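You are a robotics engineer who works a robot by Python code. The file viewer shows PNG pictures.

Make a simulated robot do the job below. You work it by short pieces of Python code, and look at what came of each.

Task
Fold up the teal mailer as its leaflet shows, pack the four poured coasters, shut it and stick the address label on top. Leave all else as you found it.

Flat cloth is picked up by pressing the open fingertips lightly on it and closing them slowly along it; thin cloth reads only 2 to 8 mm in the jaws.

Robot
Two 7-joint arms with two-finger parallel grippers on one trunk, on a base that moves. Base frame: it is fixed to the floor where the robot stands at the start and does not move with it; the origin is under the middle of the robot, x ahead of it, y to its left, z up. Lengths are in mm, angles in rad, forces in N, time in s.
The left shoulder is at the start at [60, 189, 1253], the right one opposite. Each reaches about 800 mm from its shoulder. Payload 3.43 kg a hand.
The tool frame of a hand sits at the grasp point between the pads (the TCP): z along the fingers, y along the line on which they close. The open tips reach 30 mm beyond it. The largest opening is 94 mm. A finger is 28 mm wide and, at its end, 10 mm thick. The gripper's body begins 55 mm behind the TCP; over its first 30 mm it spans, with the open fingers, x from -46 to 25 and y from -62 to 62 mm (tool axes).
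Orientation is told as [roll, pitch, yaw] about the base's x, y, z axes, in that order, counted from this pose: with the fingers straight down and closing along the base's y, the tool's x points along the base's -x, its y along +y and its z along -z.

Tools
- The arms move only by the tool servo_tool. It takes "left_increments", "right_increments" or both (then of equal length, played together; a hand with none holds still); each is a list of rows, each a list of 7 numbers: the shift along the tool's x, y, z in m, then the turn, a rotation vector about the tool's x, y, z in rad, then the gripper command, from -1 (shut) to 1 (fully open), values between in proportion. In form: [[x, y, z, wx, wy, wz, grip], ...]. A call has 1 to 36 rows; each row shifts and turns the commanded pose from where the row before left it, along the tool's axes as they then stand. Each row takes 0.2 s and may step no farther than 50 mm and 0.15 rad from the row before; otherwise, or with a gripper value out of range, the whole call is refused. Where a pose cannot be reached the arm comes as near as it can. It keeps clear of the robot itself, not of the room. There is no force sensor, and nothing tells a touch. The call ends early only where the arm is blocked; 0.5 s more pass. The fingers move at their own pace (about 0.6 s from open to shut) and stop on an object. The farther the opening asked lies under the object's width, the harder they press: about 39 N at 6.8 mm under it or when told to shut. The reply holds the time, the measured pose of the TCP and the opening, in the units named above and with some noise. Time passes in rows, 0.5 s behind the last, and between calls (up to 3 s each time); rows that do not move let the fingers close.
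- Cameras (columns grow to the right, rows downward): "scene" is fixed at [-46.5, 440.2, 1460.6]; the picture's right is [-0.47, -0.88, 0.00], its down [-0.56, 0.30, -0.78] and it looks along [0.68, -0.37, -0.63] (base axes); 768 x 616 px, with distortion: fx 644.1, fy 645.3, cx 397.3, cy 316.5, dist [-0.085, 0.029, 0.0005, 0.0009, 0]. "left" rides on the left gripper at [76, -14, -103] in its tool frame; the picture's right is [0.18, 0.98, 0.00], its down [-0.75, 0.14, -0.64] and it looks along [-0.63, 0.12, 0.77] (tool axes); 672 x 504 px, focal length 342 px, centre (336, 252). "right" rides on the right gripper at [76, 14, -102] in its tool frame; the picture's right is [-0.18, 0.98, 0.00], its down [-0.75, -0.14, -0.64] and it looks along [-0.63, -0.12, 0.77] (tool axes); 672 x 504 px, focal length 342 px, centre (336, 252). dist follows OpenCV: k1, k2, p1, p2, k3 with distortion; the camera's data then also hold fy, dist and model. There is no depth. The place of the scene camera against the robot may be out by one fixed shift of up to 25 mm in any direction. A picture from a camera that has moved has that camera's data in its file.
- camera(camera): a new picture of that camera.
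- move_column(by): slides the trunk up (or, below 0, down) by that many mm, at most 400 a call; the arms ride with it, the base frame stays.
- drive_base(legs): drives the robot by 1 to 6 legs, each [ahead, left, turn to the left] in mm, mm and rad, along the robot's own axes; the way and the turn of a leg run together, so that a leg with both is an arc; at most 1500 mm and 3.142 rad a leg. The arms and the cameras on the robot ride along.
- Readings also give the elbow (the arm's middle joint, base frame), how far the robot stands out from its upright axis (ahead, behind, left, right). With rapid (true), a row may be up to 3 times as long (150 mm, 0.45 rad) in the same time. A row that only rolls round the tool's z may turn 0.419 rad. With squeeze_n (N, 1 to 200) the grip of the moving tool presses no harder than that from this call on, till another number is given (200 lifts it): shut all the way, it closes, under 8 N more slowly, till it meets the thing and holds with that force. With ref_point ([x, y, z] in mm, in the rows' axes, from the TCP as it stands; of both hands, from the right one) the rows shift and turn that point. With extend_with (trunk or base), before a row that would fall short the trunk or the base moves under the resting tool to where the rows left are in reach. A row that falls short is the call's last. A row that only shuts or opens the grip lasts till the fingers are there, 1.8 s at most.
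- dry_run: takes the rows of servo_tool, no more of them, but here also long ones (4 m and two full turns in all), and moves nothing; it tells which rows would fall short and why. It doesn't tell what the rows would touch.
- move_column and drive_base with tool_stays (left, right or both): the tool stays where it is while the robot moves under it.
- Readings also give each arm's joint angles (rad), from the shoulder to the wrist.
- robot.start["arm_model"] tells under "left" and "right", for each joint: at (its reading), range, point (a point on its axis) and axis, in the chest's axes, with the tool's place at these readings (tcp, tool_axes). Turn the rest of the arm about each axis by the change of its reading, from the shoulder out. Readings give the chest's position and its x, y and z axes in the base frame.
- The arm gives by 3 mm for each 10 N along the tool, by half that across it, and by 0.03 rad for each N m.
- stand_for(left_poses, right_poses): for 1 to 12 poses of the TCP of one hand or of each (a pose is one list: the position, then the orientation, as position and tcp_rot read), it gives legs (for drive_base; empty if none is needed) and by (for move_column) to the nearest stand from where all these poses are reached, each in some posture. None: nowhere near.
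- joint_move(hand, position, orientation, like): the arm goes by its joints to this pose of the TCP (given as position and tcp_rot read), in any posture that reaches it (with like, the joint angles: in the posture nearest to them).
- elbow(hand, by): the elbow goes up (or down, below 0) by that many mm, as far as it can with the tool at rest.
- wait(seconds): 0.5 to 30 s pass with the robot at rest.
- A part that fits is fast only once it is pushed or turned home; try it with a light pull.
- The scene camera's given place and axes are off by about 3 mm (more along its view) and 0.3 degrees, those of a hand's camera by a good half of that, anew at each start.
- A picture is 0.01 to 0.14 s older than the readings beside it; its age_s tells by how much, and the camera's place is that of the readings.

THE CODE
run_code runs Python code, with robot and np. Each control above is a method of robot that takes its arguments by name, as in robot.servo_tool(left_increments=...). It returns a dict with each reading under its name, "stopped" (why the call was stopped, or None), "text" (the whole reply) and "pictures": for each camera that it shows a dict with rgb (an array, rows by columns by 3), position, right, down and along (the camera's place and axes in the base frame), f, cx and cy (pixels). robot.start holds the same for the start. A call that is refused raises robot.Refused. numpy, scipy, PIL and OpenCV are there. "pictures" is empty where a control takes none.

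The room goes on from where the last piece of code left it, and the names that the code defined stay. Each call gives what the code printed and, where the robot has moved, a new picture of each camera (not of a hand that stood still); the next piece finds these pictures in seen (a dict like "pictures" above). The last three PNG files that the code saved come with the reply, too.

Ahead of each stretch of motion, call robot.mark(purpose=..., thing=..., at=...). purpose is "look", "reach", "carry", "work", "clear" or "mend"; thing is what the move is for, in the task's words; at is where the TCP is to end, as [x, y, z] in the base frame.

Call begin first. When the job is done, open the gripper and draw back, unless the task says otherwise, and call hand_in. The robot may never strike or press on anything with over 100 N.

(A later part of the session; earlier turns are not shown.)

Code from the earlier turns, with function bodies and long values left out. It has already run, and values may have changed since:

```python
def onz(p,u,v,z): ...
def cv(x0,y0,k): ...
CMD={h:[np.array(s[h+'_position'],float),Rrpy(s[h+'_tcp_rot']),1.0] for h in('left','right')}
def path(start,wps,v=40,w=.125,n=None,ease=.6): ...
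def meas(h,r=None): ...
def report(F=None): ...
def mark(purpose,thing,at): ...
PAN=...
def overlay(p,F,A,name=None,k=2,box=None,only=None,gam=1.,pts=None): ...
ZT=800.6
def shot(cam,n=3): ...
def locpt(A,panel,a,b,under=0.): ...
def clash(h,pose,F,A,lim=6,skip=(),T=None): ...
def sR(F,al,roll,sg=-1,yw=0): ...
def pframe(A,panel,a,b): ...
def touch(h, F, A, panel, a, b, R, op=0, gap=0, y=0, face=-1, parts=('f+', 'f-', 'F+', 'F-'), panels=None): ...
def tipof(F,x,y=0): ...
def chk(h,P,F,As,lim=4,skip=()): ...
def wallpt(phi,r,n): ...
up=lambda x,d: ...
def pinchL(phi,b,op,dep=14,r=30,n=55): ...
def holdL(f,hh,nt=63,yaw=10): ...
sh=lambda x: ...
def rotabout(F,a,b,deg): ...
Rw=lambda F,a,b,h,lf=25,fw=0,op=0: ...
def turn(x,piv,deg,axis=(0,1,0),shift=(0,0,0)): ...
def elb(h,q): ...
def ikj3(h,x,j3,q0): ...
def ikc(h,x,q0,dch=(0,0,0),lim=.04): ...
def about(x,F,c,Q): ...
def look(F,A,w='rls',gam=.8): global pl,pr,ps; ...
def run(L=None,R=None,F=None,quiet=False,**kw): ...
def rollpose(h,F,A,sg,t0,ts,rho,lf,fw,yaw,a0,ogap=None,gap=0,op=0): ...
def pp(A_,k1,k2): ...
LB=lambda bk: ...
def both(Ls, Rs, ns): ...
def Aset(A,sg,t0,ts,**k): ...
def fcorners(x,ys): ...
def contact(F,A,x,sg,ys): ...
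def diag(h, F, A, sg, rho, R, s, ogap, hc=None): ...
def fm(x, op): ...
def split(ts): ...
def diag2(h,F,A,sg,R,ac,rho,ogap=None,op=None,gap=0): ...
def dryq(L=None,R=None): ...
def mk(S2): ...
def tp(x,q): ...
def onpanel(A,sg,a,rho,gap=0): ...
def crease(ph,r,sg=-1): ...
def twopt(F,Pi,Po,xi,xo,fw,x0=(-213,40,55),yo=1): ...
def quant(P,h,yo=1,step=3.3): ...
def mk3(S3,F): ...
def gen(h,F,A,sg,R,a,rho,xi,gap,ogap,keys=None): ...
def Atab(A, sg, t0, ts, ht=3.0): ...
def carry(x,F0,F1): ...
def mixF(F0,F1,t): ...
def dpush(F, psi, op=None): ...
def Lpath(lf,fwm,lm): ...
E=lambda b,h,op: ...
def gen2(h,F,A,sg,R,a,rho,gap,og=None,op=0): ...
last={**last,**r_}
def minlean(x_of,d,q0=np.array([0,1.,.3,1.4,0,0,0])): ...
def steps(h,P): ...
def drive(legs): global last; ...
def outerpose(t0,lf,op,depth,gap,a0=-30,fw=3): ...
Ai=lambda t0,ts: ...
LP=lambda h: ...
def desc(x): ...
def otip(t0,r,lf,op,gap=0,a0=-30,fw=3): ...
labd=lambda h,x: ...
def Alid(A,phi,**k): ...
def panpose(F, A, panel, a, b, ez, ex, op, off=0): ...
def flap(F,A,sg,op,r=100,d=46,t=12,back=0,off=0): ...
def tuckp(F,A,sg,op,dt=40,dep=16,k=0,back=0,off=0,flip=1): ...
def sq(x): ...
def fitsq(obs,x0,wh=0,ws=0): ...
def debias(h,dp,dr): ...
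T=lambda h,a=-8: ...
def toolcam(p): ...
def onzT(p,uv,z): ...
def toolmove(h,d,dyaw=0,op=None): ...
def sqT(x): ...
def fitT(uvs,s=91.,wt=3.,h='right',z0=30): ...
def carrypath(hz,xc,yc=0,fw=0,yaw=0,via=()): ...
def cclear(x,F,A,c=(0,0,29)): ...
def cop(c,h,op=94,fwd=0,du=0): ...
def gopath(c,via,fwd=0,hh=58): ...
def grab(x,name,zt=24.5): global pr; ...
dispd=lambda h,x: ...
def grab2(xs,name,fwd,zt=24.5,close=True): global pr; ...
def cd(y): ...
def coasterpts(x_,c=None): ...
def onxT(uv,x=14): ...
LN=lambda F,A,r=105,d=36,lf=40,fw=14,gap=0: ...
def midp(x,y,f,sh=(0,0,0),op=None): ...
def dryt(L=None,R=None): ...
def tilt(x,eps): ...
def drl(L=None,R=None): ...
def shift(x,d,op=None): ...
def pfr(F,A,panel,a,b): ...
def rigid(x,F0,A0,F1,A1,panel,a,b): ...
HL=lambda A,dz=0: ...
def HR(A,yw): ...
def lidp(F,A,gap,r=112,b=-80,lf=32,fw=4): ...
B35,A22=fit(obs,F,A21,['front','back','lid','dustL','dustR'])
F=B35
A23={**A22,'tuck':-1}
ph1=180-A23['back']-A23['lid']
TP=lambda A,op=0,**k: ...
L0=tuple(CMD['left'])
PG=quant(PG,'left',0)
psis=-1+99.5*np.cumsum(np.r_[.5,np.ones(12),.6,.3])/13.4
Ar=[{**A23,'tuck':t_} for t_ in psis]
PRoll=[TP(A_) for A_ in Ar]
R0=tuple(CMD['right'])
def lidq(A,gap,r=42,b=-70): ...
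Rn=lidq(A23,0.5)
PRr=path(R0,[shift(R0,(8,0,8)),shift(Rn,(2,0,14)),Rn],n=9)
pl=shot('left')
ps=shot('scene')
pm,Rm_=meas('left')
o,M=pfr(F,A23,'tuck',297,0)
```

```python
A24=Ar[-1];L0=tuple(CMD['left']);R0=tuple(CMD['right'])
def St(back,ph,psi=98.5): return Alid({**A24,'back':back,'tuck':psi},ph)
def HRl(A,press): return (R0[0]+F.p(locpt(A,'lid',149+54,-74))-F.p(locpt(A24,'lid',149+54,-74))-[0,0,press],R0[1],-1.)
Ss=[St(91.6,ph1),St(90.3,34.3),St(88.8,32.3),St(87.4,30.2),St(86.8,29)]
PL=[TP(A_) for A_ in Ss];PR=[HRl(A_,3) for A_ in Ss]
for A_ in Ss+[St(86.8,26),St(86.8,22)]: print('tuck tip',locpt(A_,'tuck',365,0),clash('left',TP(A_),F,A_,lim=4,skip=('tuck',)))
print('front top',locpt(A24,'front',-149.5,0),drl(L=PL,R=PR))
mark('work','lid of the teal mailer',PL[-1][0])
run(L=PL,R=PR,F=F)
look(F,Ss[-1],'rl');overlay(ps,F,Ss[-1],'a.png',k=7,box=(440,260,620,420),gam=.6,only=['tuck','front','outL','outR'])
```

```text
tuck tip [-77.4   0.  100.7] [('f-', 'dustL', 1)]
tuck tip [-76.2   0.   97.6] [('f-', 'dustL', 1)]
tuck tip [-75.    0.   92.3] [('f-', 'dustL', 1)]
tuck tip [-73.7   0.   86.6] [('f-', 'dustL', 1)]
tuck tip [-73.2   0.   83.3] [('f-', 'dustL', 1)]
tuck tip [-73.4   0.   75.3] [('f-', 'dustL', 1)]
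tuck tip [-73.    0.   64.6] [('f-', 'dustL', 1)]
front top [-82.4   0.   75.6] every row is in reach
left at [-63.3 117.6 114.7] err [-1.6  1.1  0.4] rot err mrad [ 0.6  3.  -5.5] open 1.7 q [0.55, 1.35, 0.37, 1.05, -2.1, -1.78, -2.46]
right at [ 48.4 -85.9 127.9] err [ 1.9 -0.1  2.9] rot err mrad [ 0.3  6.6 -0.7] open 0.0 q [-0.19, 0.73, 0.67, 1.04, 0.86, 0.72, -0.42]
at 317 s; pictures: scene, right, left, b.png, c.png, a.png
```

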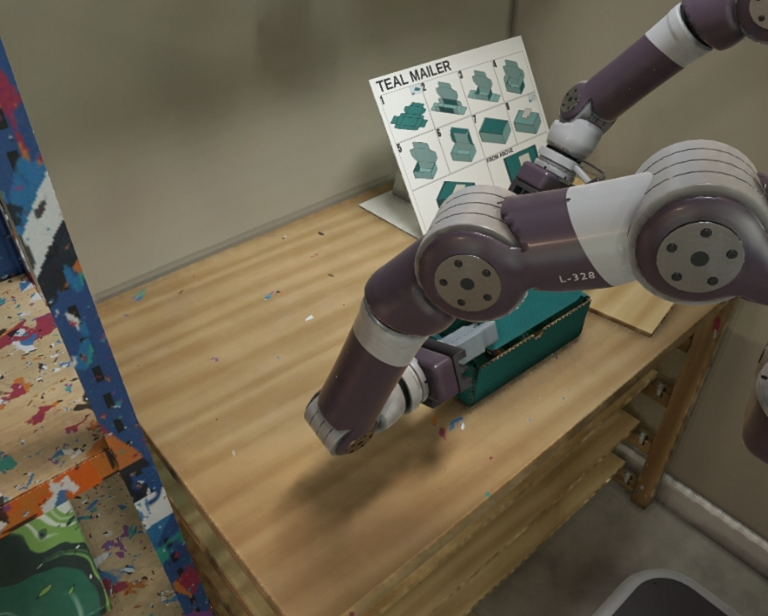

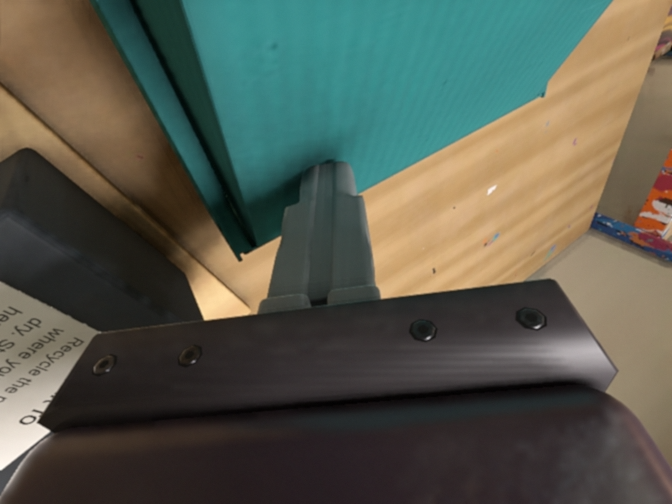

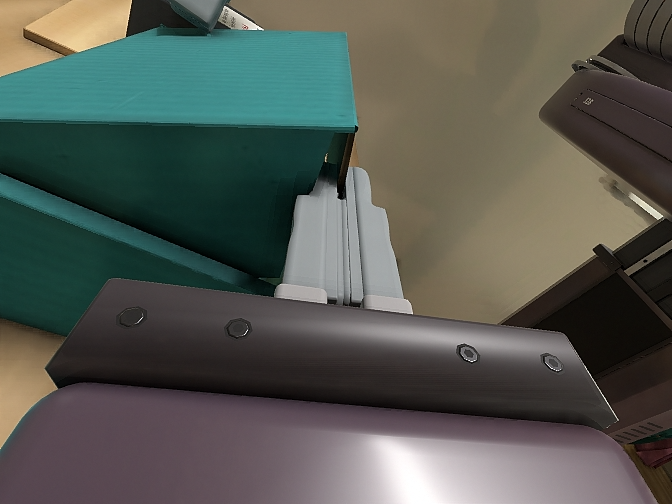

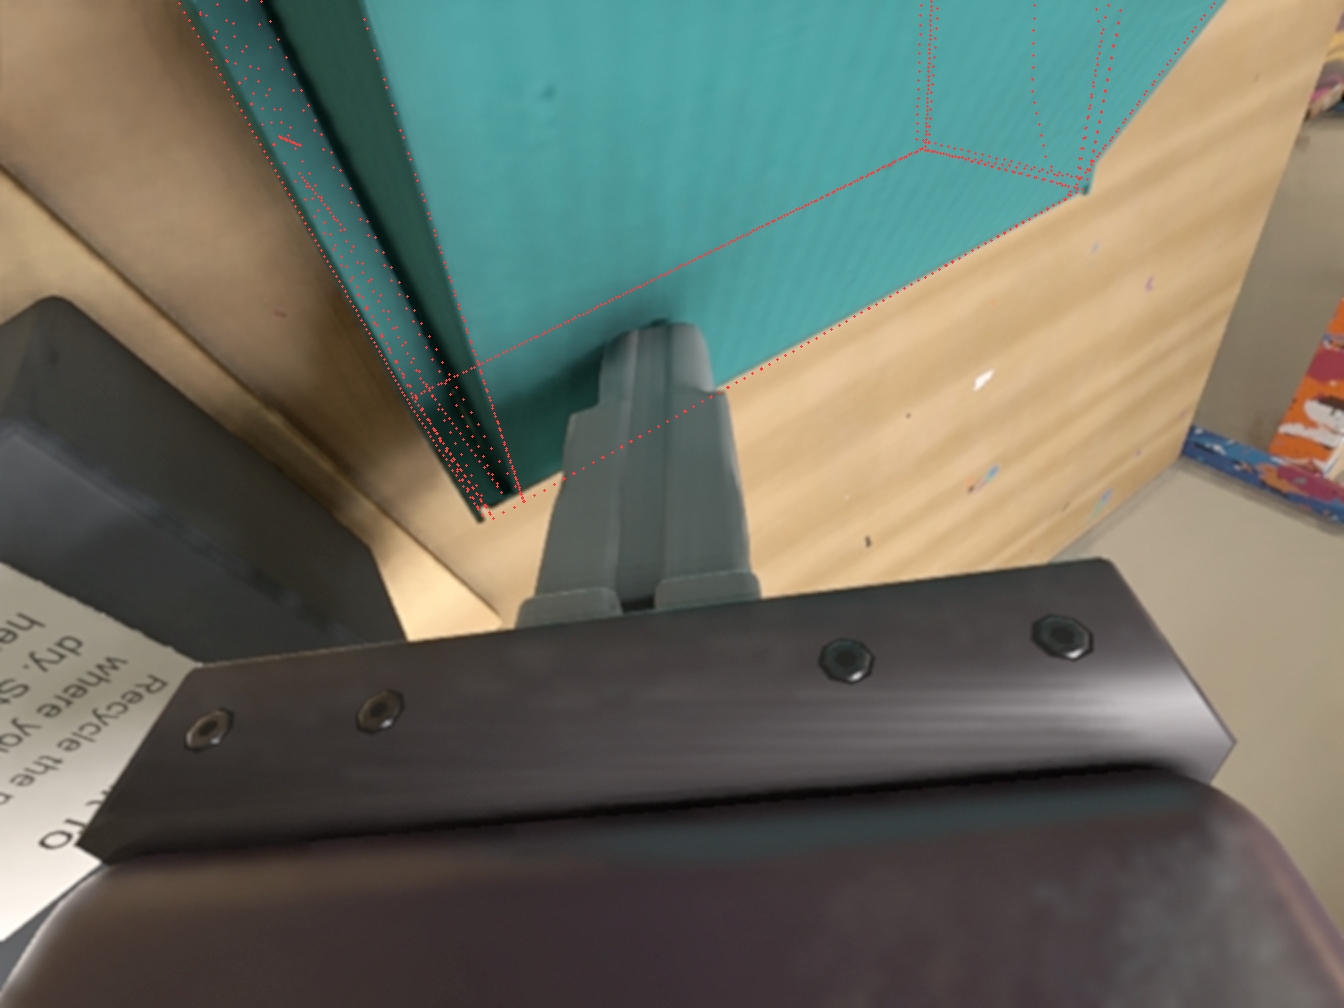

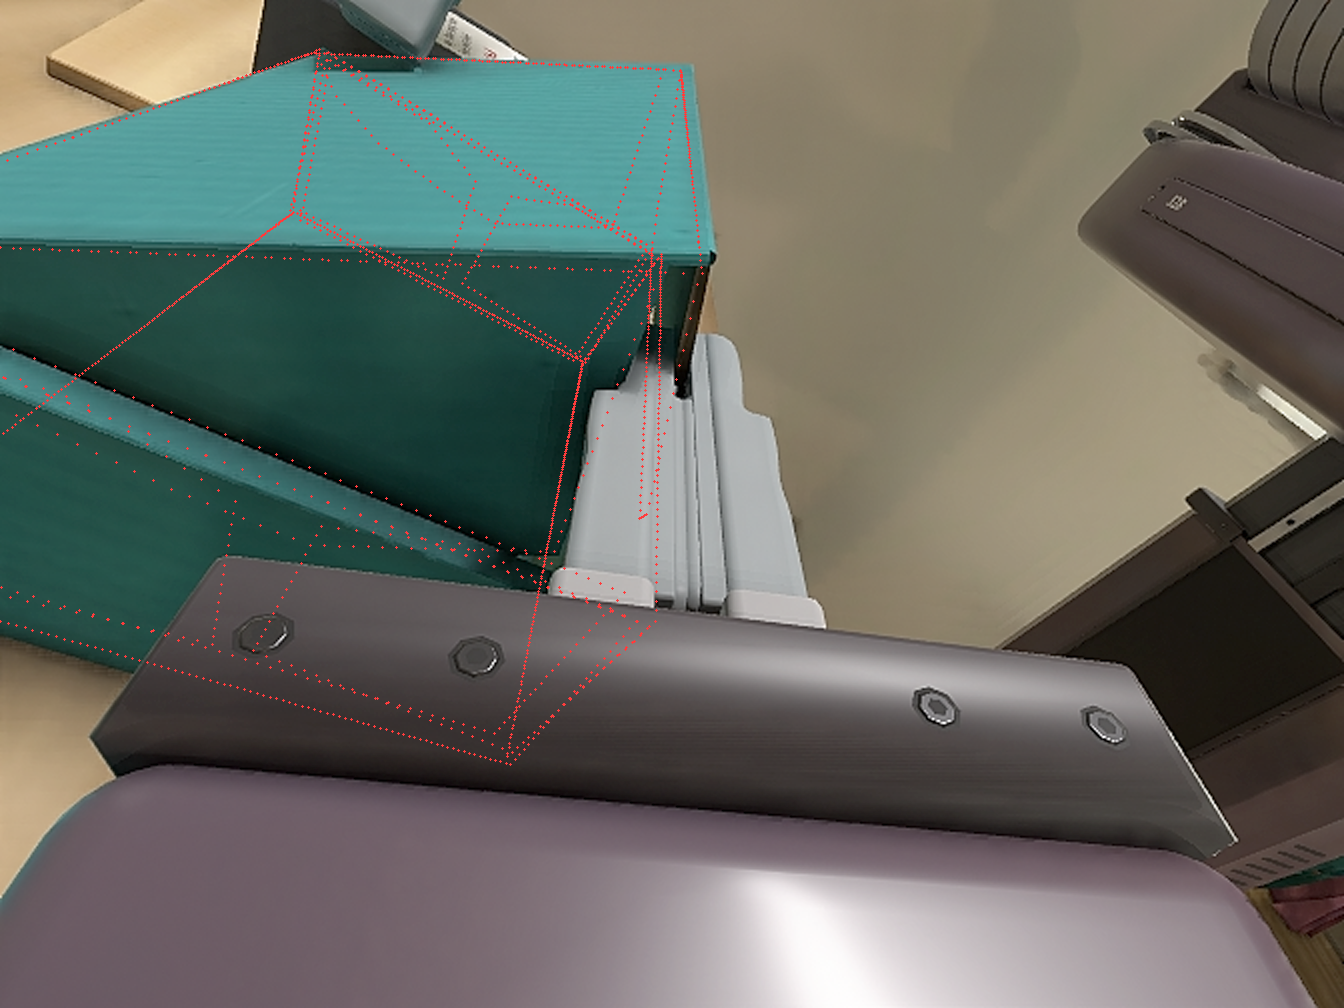

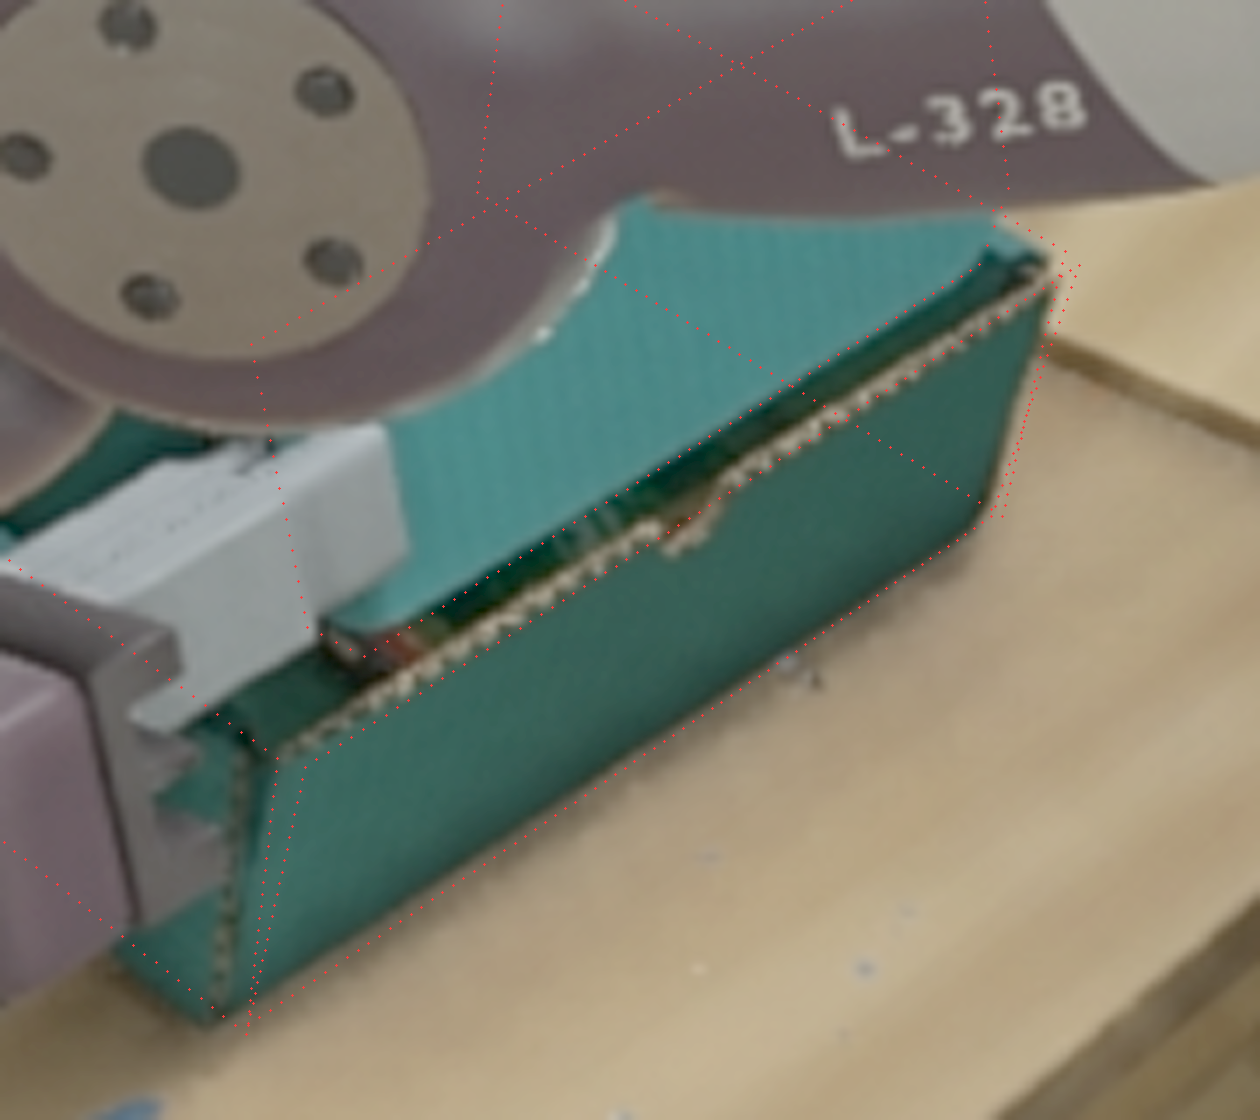

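```python
ca_=cv(440,260,7)
ps=shot('scene',8)
print('cam',F.inv(np.array(ps['position'])))
pm,Rm_=meas('left');tipw=F.inv(pm+Rm_@[-33,0,30]);print('tuck tip by hand pose',tipw,'dir',F.R.T@Rm_[:,0])
for uv in((420,612),(600,505),(800,385),(950,289)):
    print('tuck edge',[F.inv(onz(ps,*ca_(*uv),ZT+h)).round(1).tolist() for h in(82,84)])
for uv in((400,683),(600,560),(800,437),(950,345)):
    print('wall top',[F.inv(onz(ps,*ca_(*uv),ZT+h)).round(1).tolist() for h in(75.6,)])
for uv in((208,1024),(600,780),(972,532)): print('foot',F.inv(onz(ps,*ca_(*uv),ZT+0)))
overlay(ps,F,None,'a.png',k=12,box=(470,280,600,380),gam=.6)
```

```text
cam [-463.3  580.   642.7]
tuck tip by hand pose [-75.1  87.7  83.8] dir [ 0.4 -0.   0.9]
tuck edge [[-71.7, 74.8, 82.0], [-73.1, 76.6, 84.0]]
tuck edge [[-73.1, 25.7, 82.0], [-74.5, 27.7, 84.0]]
tuck edge [[-74.6, -32.7, 82.0], [-76.0, -30.5, 84.0]]
tuck edge [[-74.6, -80.9, 82.0], [-76.0, -78.5, 84.0]]
wall top [[-78.3, 86.4, 75.6]]
wall top [[-79.4, 31.7, 75.6]]
wall top [[-80.7, -26.8, 75.6]]
wall top [[-81.8, -73.4, 75.6]]
foot [-69.4 120.1   0. ]
foot [-73.7  10.7   0. ]
foot [ -75.1 -111.1    0. ]
at 317 s; pictures: a.png
```

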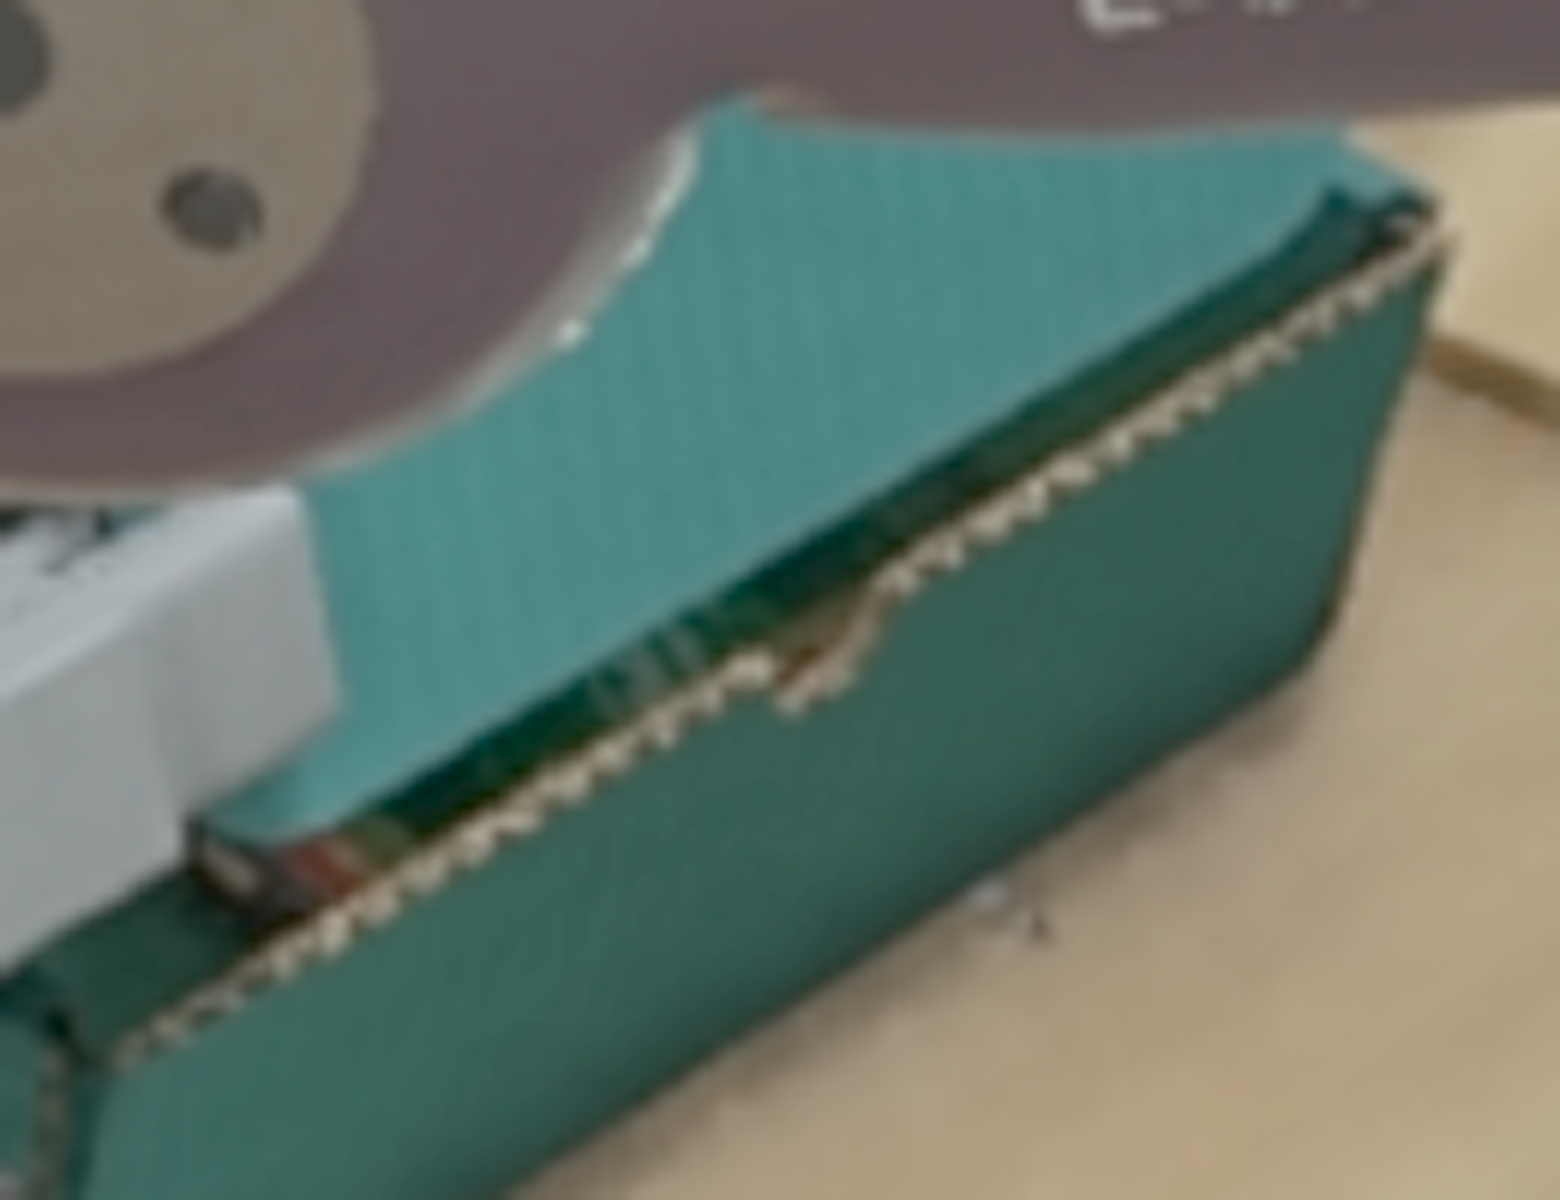

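```python
Ss=[St(86.6,27.5),St(86.5,25.3),St(86.5,23.2),St(86.5,22)]
PL=[TP(A_) for A_ in Ss];PR=[HRl(A_,k_) for A_,k_ in zip(Ss,(2.5,2,1.5,1))]
print(drl(L=PL,R=PR))
mark('work','tuck flap of the teal mailer',PL[-1][0])
run(L=PL,R=PR,F=F)
ps=shot('scene',6);pl=shot('left');overlay(ps,F,None,'a.png',k=10,box=(460,280,600,420),gam=.6);overlay(pl,F,None,'b.png',k=4,box=(200,100,450,340),gam=.6)
```

```text
every row is in reach
left at [-63.8 116.4  96.4] err [ 1.1 -0.1 -0.3] rot err mrad [-3.6  3.2 -4. ] open 1.7 q [0.55, 1.4, 0.38, 0.99, -2.11, -1.78, -2.59]
right at [ 44.5 -87.5 124. ] err [ 0.4 -1.6  2.9] rot err mrad [-5.1 -0.1 -0.9] open 0.0 q [-0.19, 0.72, 0.68, 1.04, 0.87, 0.7, -0.44]
at 319 s; pictures: scene, right, left, a.png, b.png
```

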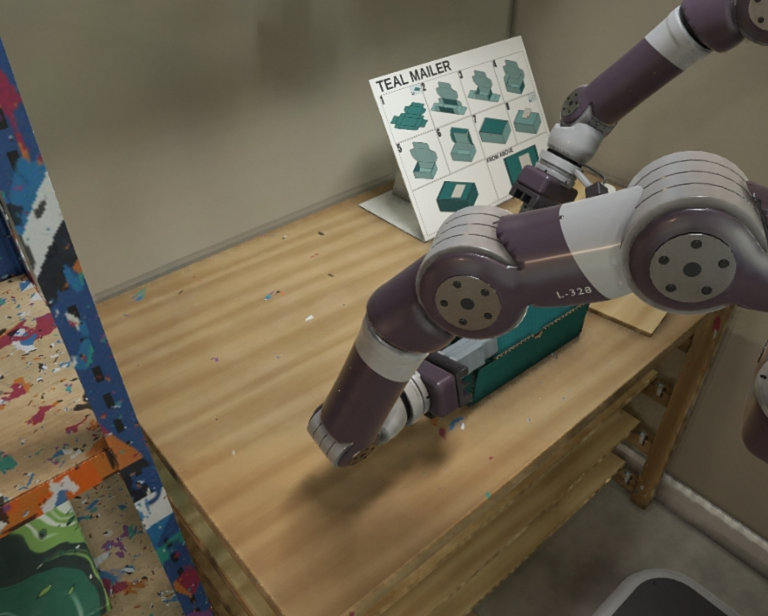

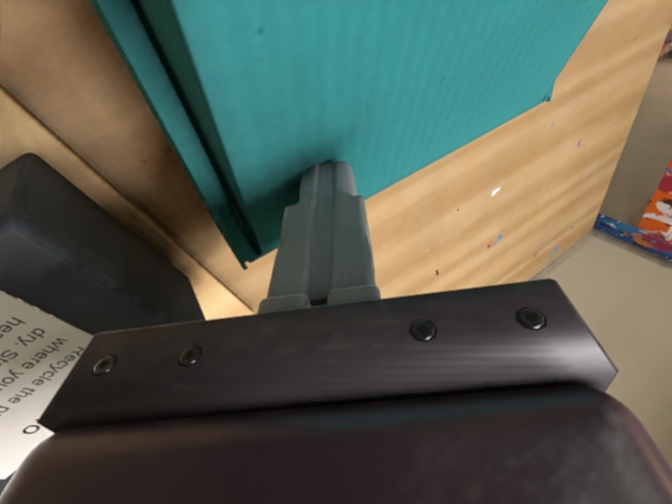

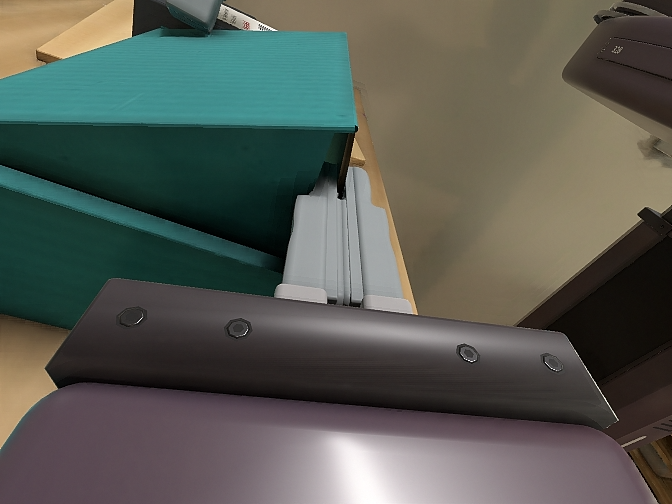

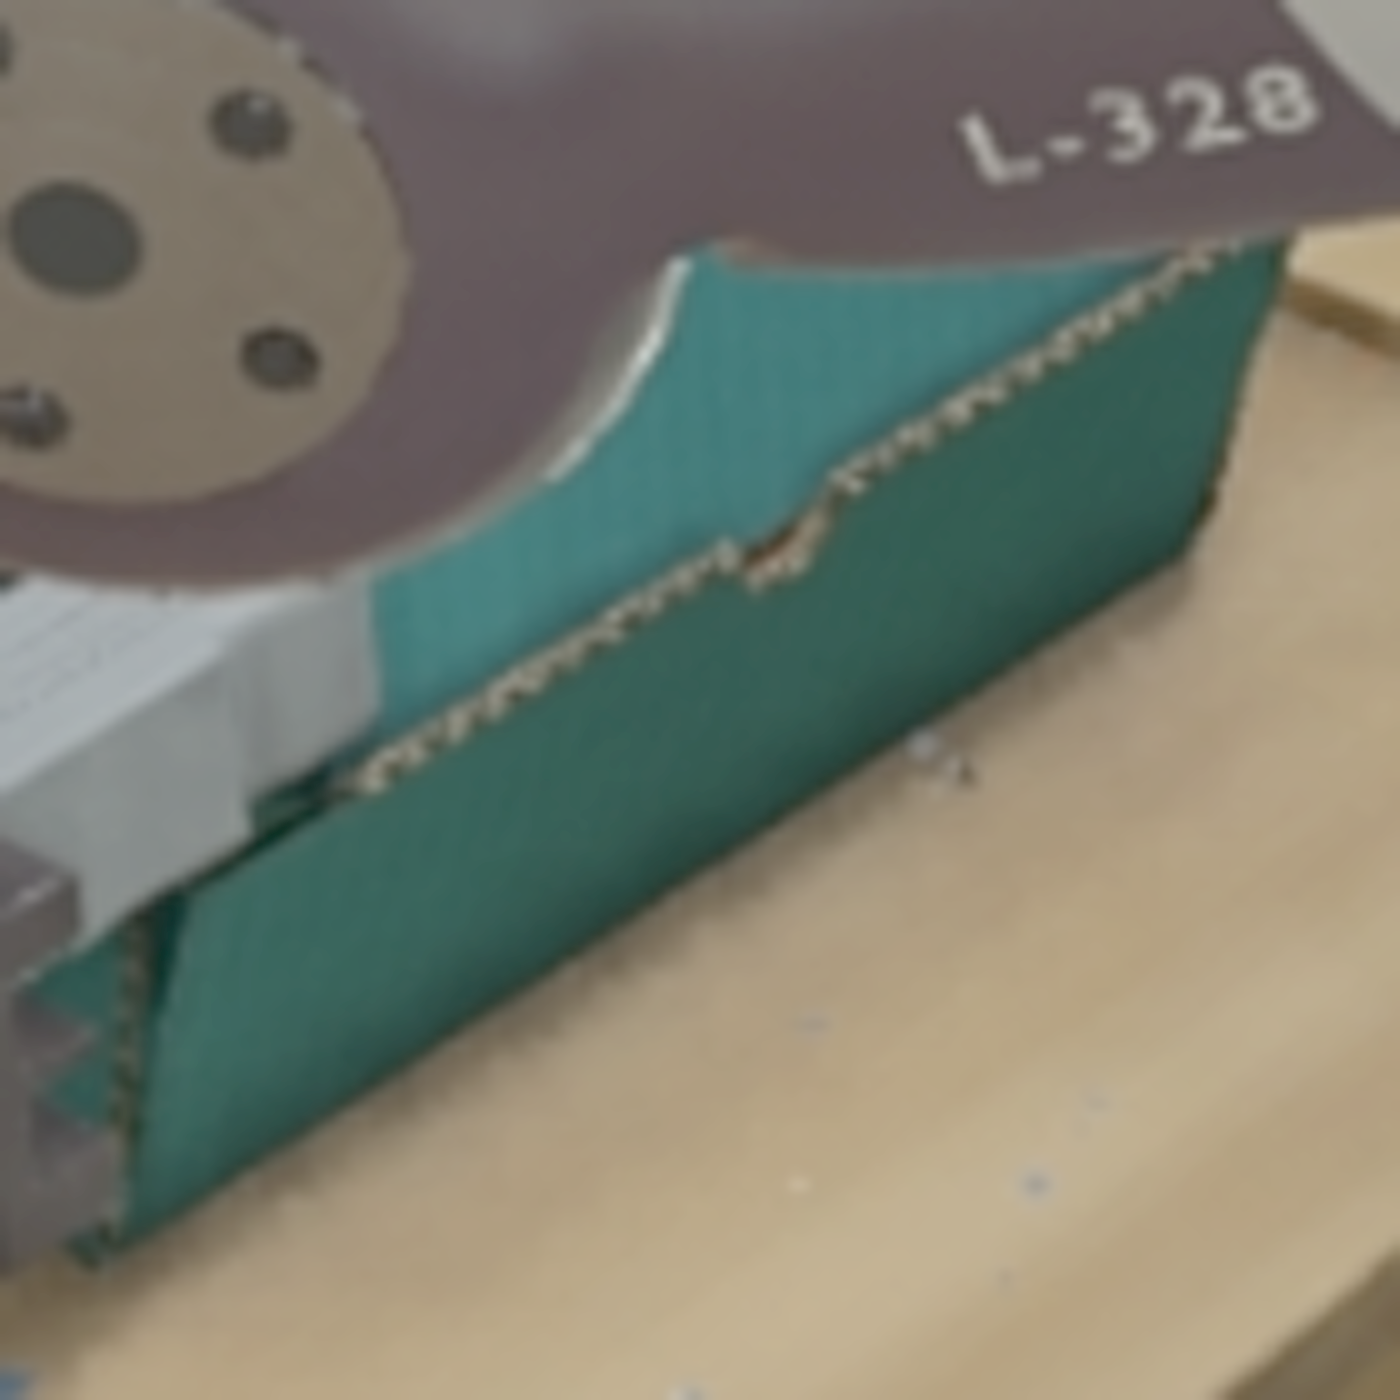

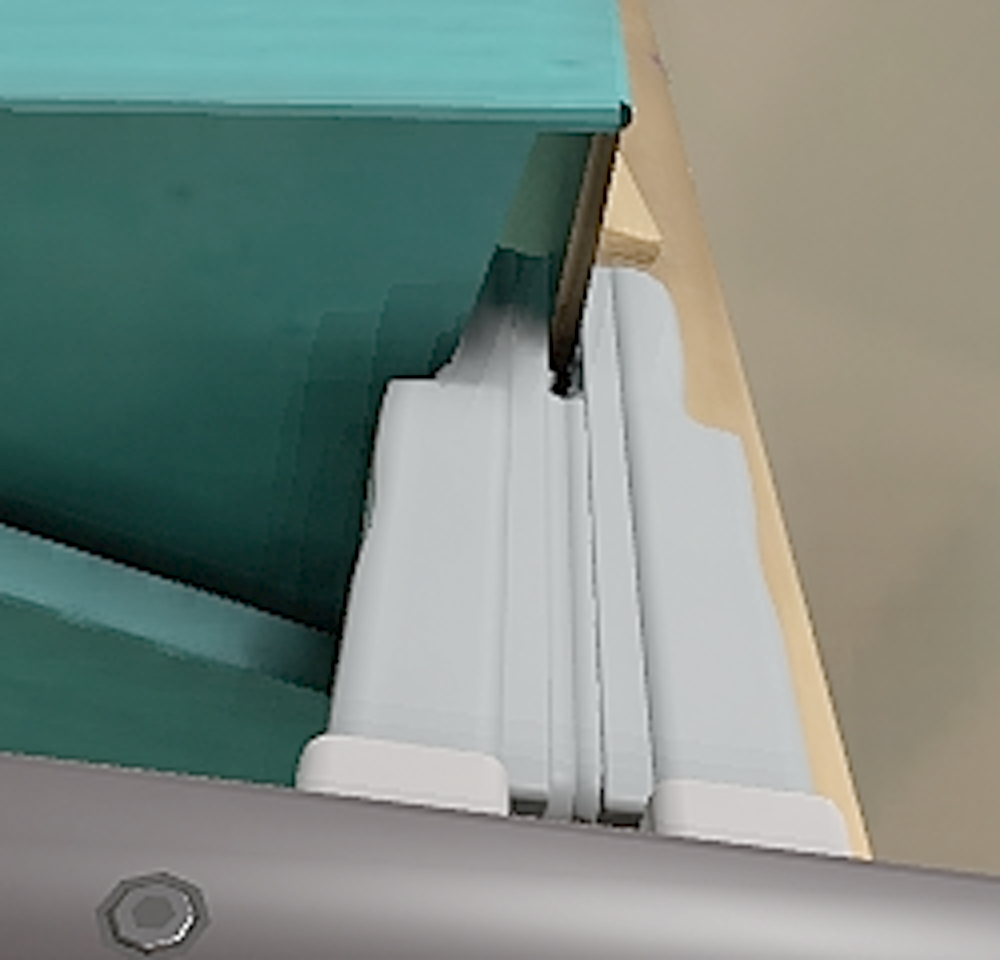

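```python
import inspect
print(St(86.5,22))
report(F)
look(F,St(86.5,22))
```

```text
{'front': np.float64(84.97994243356126), 'back': 86.5, 'lid': 71.5, 'dustR': np.float64(89.24322993852232), 'beL': 92, 'beR': 92, 'feL': 92, 'feR': 92, 'outR': 90, 'rollR': 90, 'inR': 90, 'dustL': np.float64(88.5), 'outL': 90, 'rollL': np.float64(90.0), 'inL': np.float64(90.0), 'tuck': 98.5}
left at [-63.8 116.4  96.4] err [ 1.1 -0.1 -0.3] rot err mrad [-3.6  3.2 -4. ] open 1.7 q [0.55, 1.4, 0.38, 0.99, -2.11, -1.78, -2.59]
right at [ 44.5 -87.5 124. ] err [ 0.4 -1.6  2.9] rot err mrad [-5.1 -0.1 -0.9] open 0.0 q [-0.19, 0.72, 0.68, 1.04, 0.87, 0.7, -0.44]
at 319 s; pictures: b.png, c.png, a.png
```

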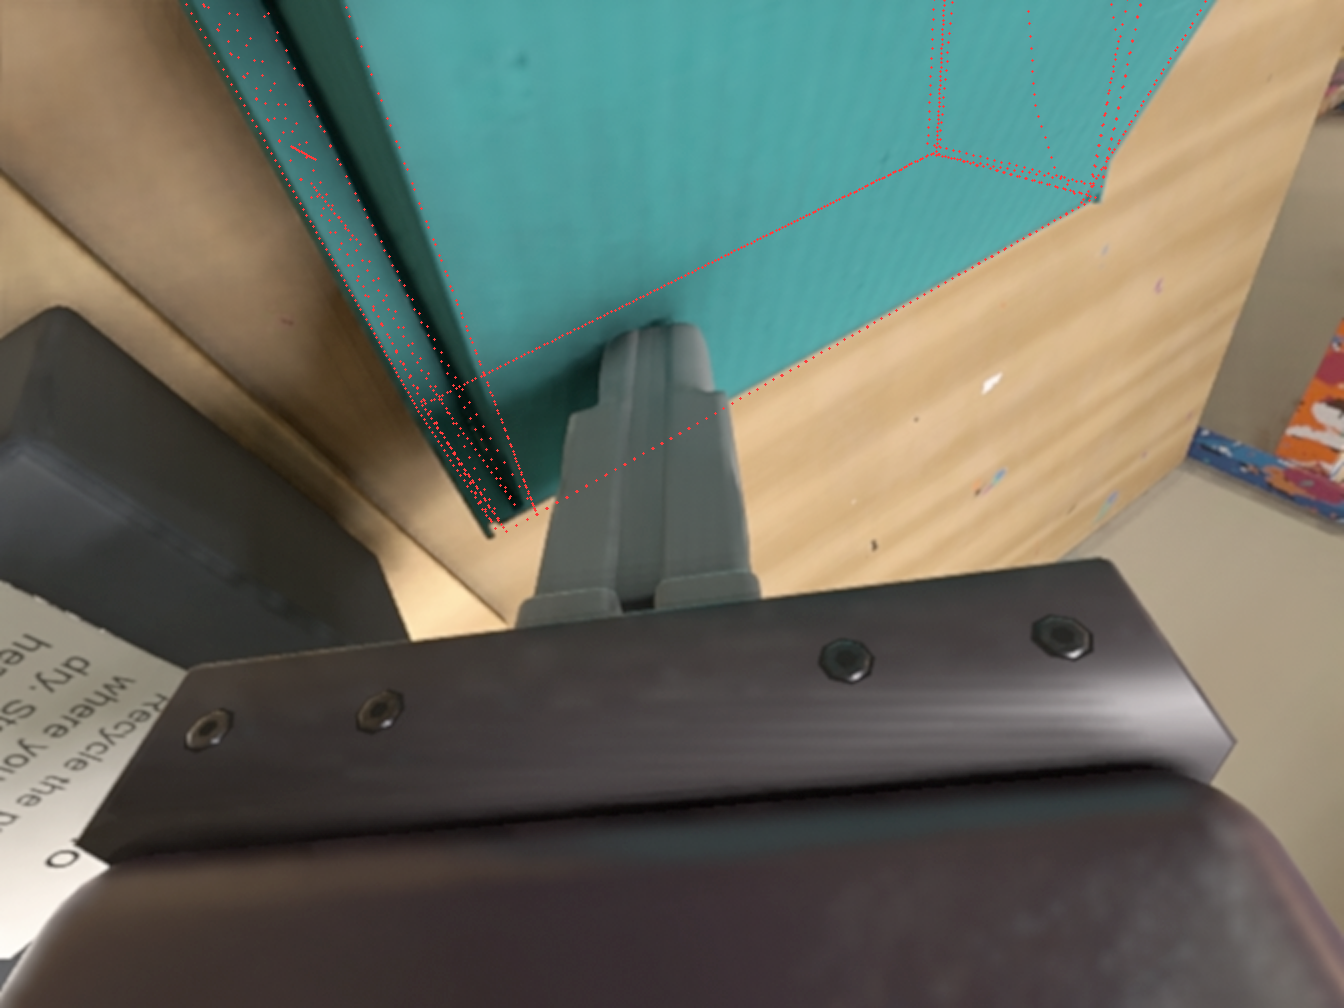

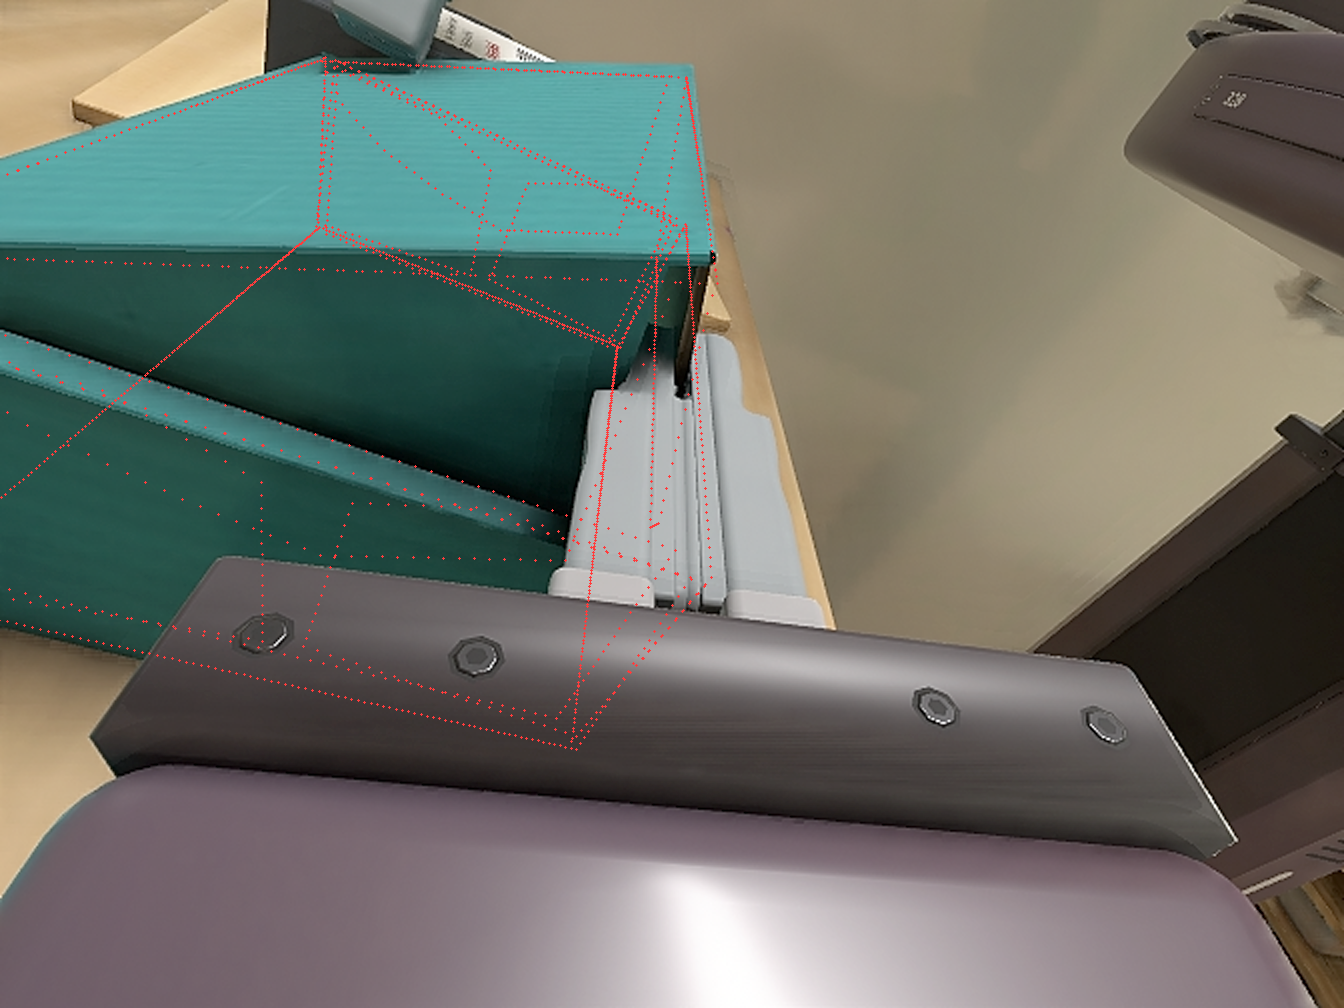

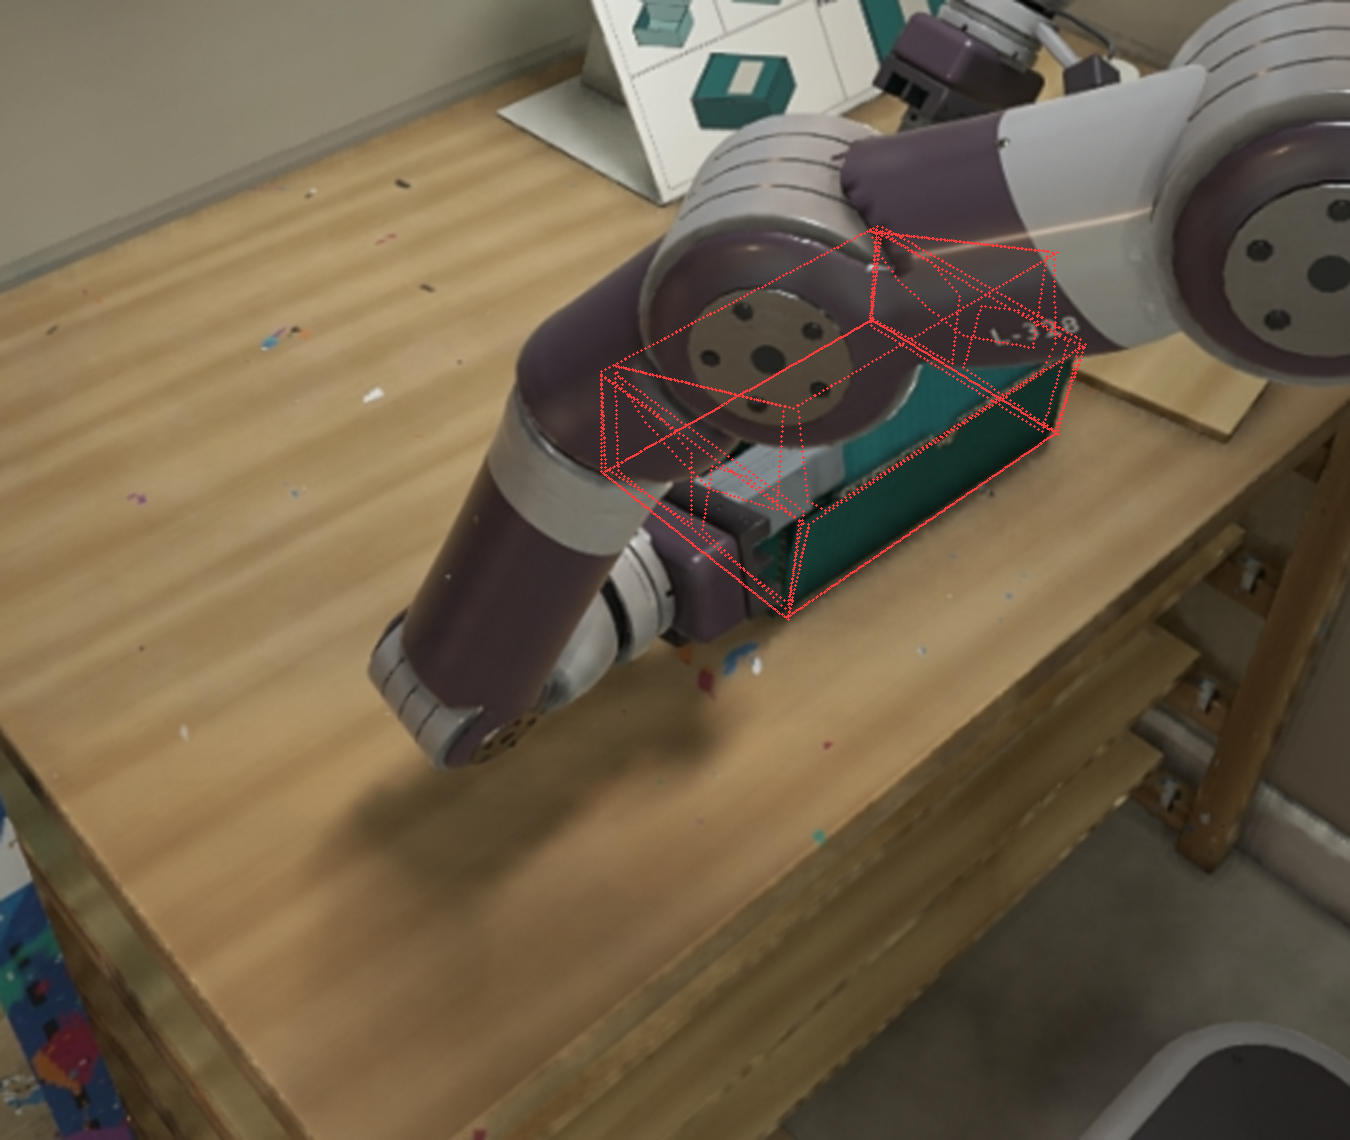

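```python
xL=tuple(CMD['left']);xR=tuple(CMD['right'])
print(F.R.T@xL[1])
print(PAN['dustL'],PAN['tuck'],PAN['lid'])
for ph in(22,20,18,16):
    A=St(86.5,ph)
    print(ph,'tuck edge',locpt(A,'tuck',297+70,0).round(1),'hinge',locpt(A,'lid',297,0).round(1))
    for op,da in((7,-2.5),(8,-3.5),(8,-4.5)):
        print('  ',op,da,clash('left',shift(xL,(da,0,0),op),F,A,lim=6))
print(last['text'])
```

```text
[[ 0.2 -1.   0. ]
 [ 0.   0.  -1. ]
 [ 1.   0.2  0. ]]
[(151, 107), (155, 122), (168, 139), (190, 156), (214, 171), (268, 171), (290, 107)] [(297, 104), (354, 104), (366, 92), (366, -92), (354, -104), (297, -104)] [(149, 107), (297, 107), (297, -107), (149, -107)]
22 tuck edge [-73.1   0.   62.6] hinge [-56.8   0.  130.7]
   7 -2.5 [('f-', 'tuck', 1), ('F-', 'feL', 5), ('f-', 'outL', 6), ('F-', 'outL', 4), ('f-', 'rollL', 6), ('F-', 'rollL', 4), ('f-', 'inL', 6), ('f-', 'dustL', 0)]
   8 -3.5 [('f-', 'tuck', 0), ('F-', 'feL', 5), ('f-', 'outL', 6), ('F-', 'outL', 4), ('f-', 'rollL', 6), ('F-', 'rollL', 3), ('f-', 'inL', 6), ('f-', 'dustL', 1)]
   8 -4.5 [('f-', 'tuck', -1), ('F-', 'feL', 5), ('F-', 'outL', 4), ('f-', 'rollL', 6), ('F-', 'rollL', 3), ('f-', 'inL', 6), ('f-', 'dustL', 2)]
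20 tuck edge [-72.6   0.   57.3] hinge [-58.6   0.  125.9]
   7 -2.5 [('f-', 'tuck', 0), ('F-', 'feL', 5), ('f-', 'outL', 6), ('F-', 'outL', 4), ('f-', 'rollL', 6), ('F-', 'rollL', 4), ('f-', 'inL', 6), ('f-', 'dustL', -1)]
   8 -3.5 [('f-', 'tuck', 0), ('F-', 'feL', 5), ('f-', 'outL', 6), ('F-', 'outL', 4), ('f-', 'rollL', 6), ('F-', 'rollL', 3), ('f-', 'inL', 6), ('f-', 'dustL', 0)]
   8 -4.5 [('f-', 'tuck', -1), ('F-', 'feL', 5), ('F-', 'outL', 4), ('f-', 'rollL', 6), ('F-', 'rollL', 3), ('f-', 'inL', 6), ('f-', 'dustL', 1)]
18 tuck edge [-71.9   0.   52. ] hinge [-60.3   0.  121. ]
   7 -2.5 [('f+', 'tuck', 6), ('f-', 'tuck', -1), ('F-', 'feL', 5), ('f-', 'outL', 6), ('F-', 'outL', 4), ('f-', 'rollL', 6), ('F-', 'rollL', 4), ('f-', 'inL', 6), ('f-', 'dustL', -2)]
   8 -3.5 [('f-', 'tuck', -1), ('F-', 'feL', 5), ('f-', 'outL', 6), ('F-', 'outL', 4), ('f-', 'rollL', 6), ('F-', 'rollL', 3), ('f-', 'inL', 6), ('f-', 'dustL', -1)]
   8 -4.5 [('f-', 'tuck', -2), ('F-', 'feL', 5), ('F-', 'outL', 4), ('f-', 'rollL', 6), ('F-', 'rollL', 3), ('f-', 'inL', 6), ('f-', 'dustL', 0)]
16 tuck edge [-70.9   0.   46.7] hinge [-61.8   0.  116.1]
   7 -2.5 [('f-', 'lid', 4), ('f+', 'tuck', 5), ('f-', 'tuck', -1), ('F-', 'feL', 5), ('f-', 'outL', 6), ('F-', 'outL', 4), ('f-', 'rollL', 6), ('F-', 'rollL', 4), ('f-', 'inL', 6), ('f-', 'dustL', -3)]
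   8 -3.5 [('f-', 'lid', 5), ('f-', 'tuck', -1), ('F-', 'feL', 5), ('f-', 'outL', 6), ('F-', 'outL', 4), ('f-', 'rollL', 6), ('F-', 'rollL', 3), ('f-', 'inL', 6), ('f-', 'dustL', -2)]
   8 -4.5 [('f-', 'lid', 5), ('f-', 'tuck', -2), ('F-', 'feL', 5), ('F-', 'outL', 4), ('f-', 'rollL', 6), ('F-', 'rollL', 3), ('f-', 'inL', 6), ('f-', 'dustL', -1)]
t: 318.6
left_position: [441.3, 59.8, 897.0]
left_tcp_rot: [1.586, 1.332, -2.922]
left_opening: 1.7
left_joint angles: [0.55, 1.405, 0.375, 0.991, -2.107, -1.78, -2.588]
left_elbow: [303.3, 176.6, 1135.4]
right_position: [589.5, -117.2, 924.6]
right_tcp_rot: [0.556, -0.041, 0.151]
right_opening: 0.0
right_joint angles: [-0.19, 0.721, 0.682, 1.044, 0.873, 0.702, -0.435]
right_elbow: [414.9, -295.5, 1282.1]
left joints allow a turn about the tool's z of: [0.349, -5.585]
right joints allow a turn about the tool's z of: [3.491, -2.793]
trunk travel left (down, up): [-745.0, 245.0]
robot x, y, heading: [65.5, -231.7, 0.223]
stands out: [577.0, 257.0, 448.0, 275.0]
chest position: [72.4, -242.3, 1174.2]
chest axes: [[0.9749, 0.2227, -0.0017], [-0.2226, 0.9749, 0.0085], [0.0035, -0.0079, 1.0]]
at 319 s; pictures: none, as the robot has not moved
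```

```python
A=St(86.5,22)
xR1=shift(xR,(0,0,1.5))
x1=shift(xL,(-1.2,0,0),8);x2=shift(xL,(-2.7,0,0),8);x3=shift(xL,(-3.2,48,1.5),8)
L=[xL,x1,x2,x2]+path(x2,[x3],v=16)
R=[xR1]*len(L)
print(len(L),drl(L,R))
mark('clear','teal mailer tuck',x3[0])
run(L=L,R=R,F=F)
look(F,A)
```

```text
9 every row is in reach
left at [-69.3 163.7 100.2] err [-1.1 -0.8  2. ] rot err mrad [ 3.2 -3.8  2.2] open 7.3 q [0.64, 1.46, 0.32, 0.9, -2.17, -1.85, -2.54]
right at [ 43.7 -86.  123.4] err [-0.4 -0.1  0.8] rot err mrad [-5.   1.9 -0.9] open 0.0 q [-0.19, 0.72, 0.68, 1.05, 0.87, 0.7, -0.44]
at 321 s; pictures: scene, left, b.png, c.png, a.png
```

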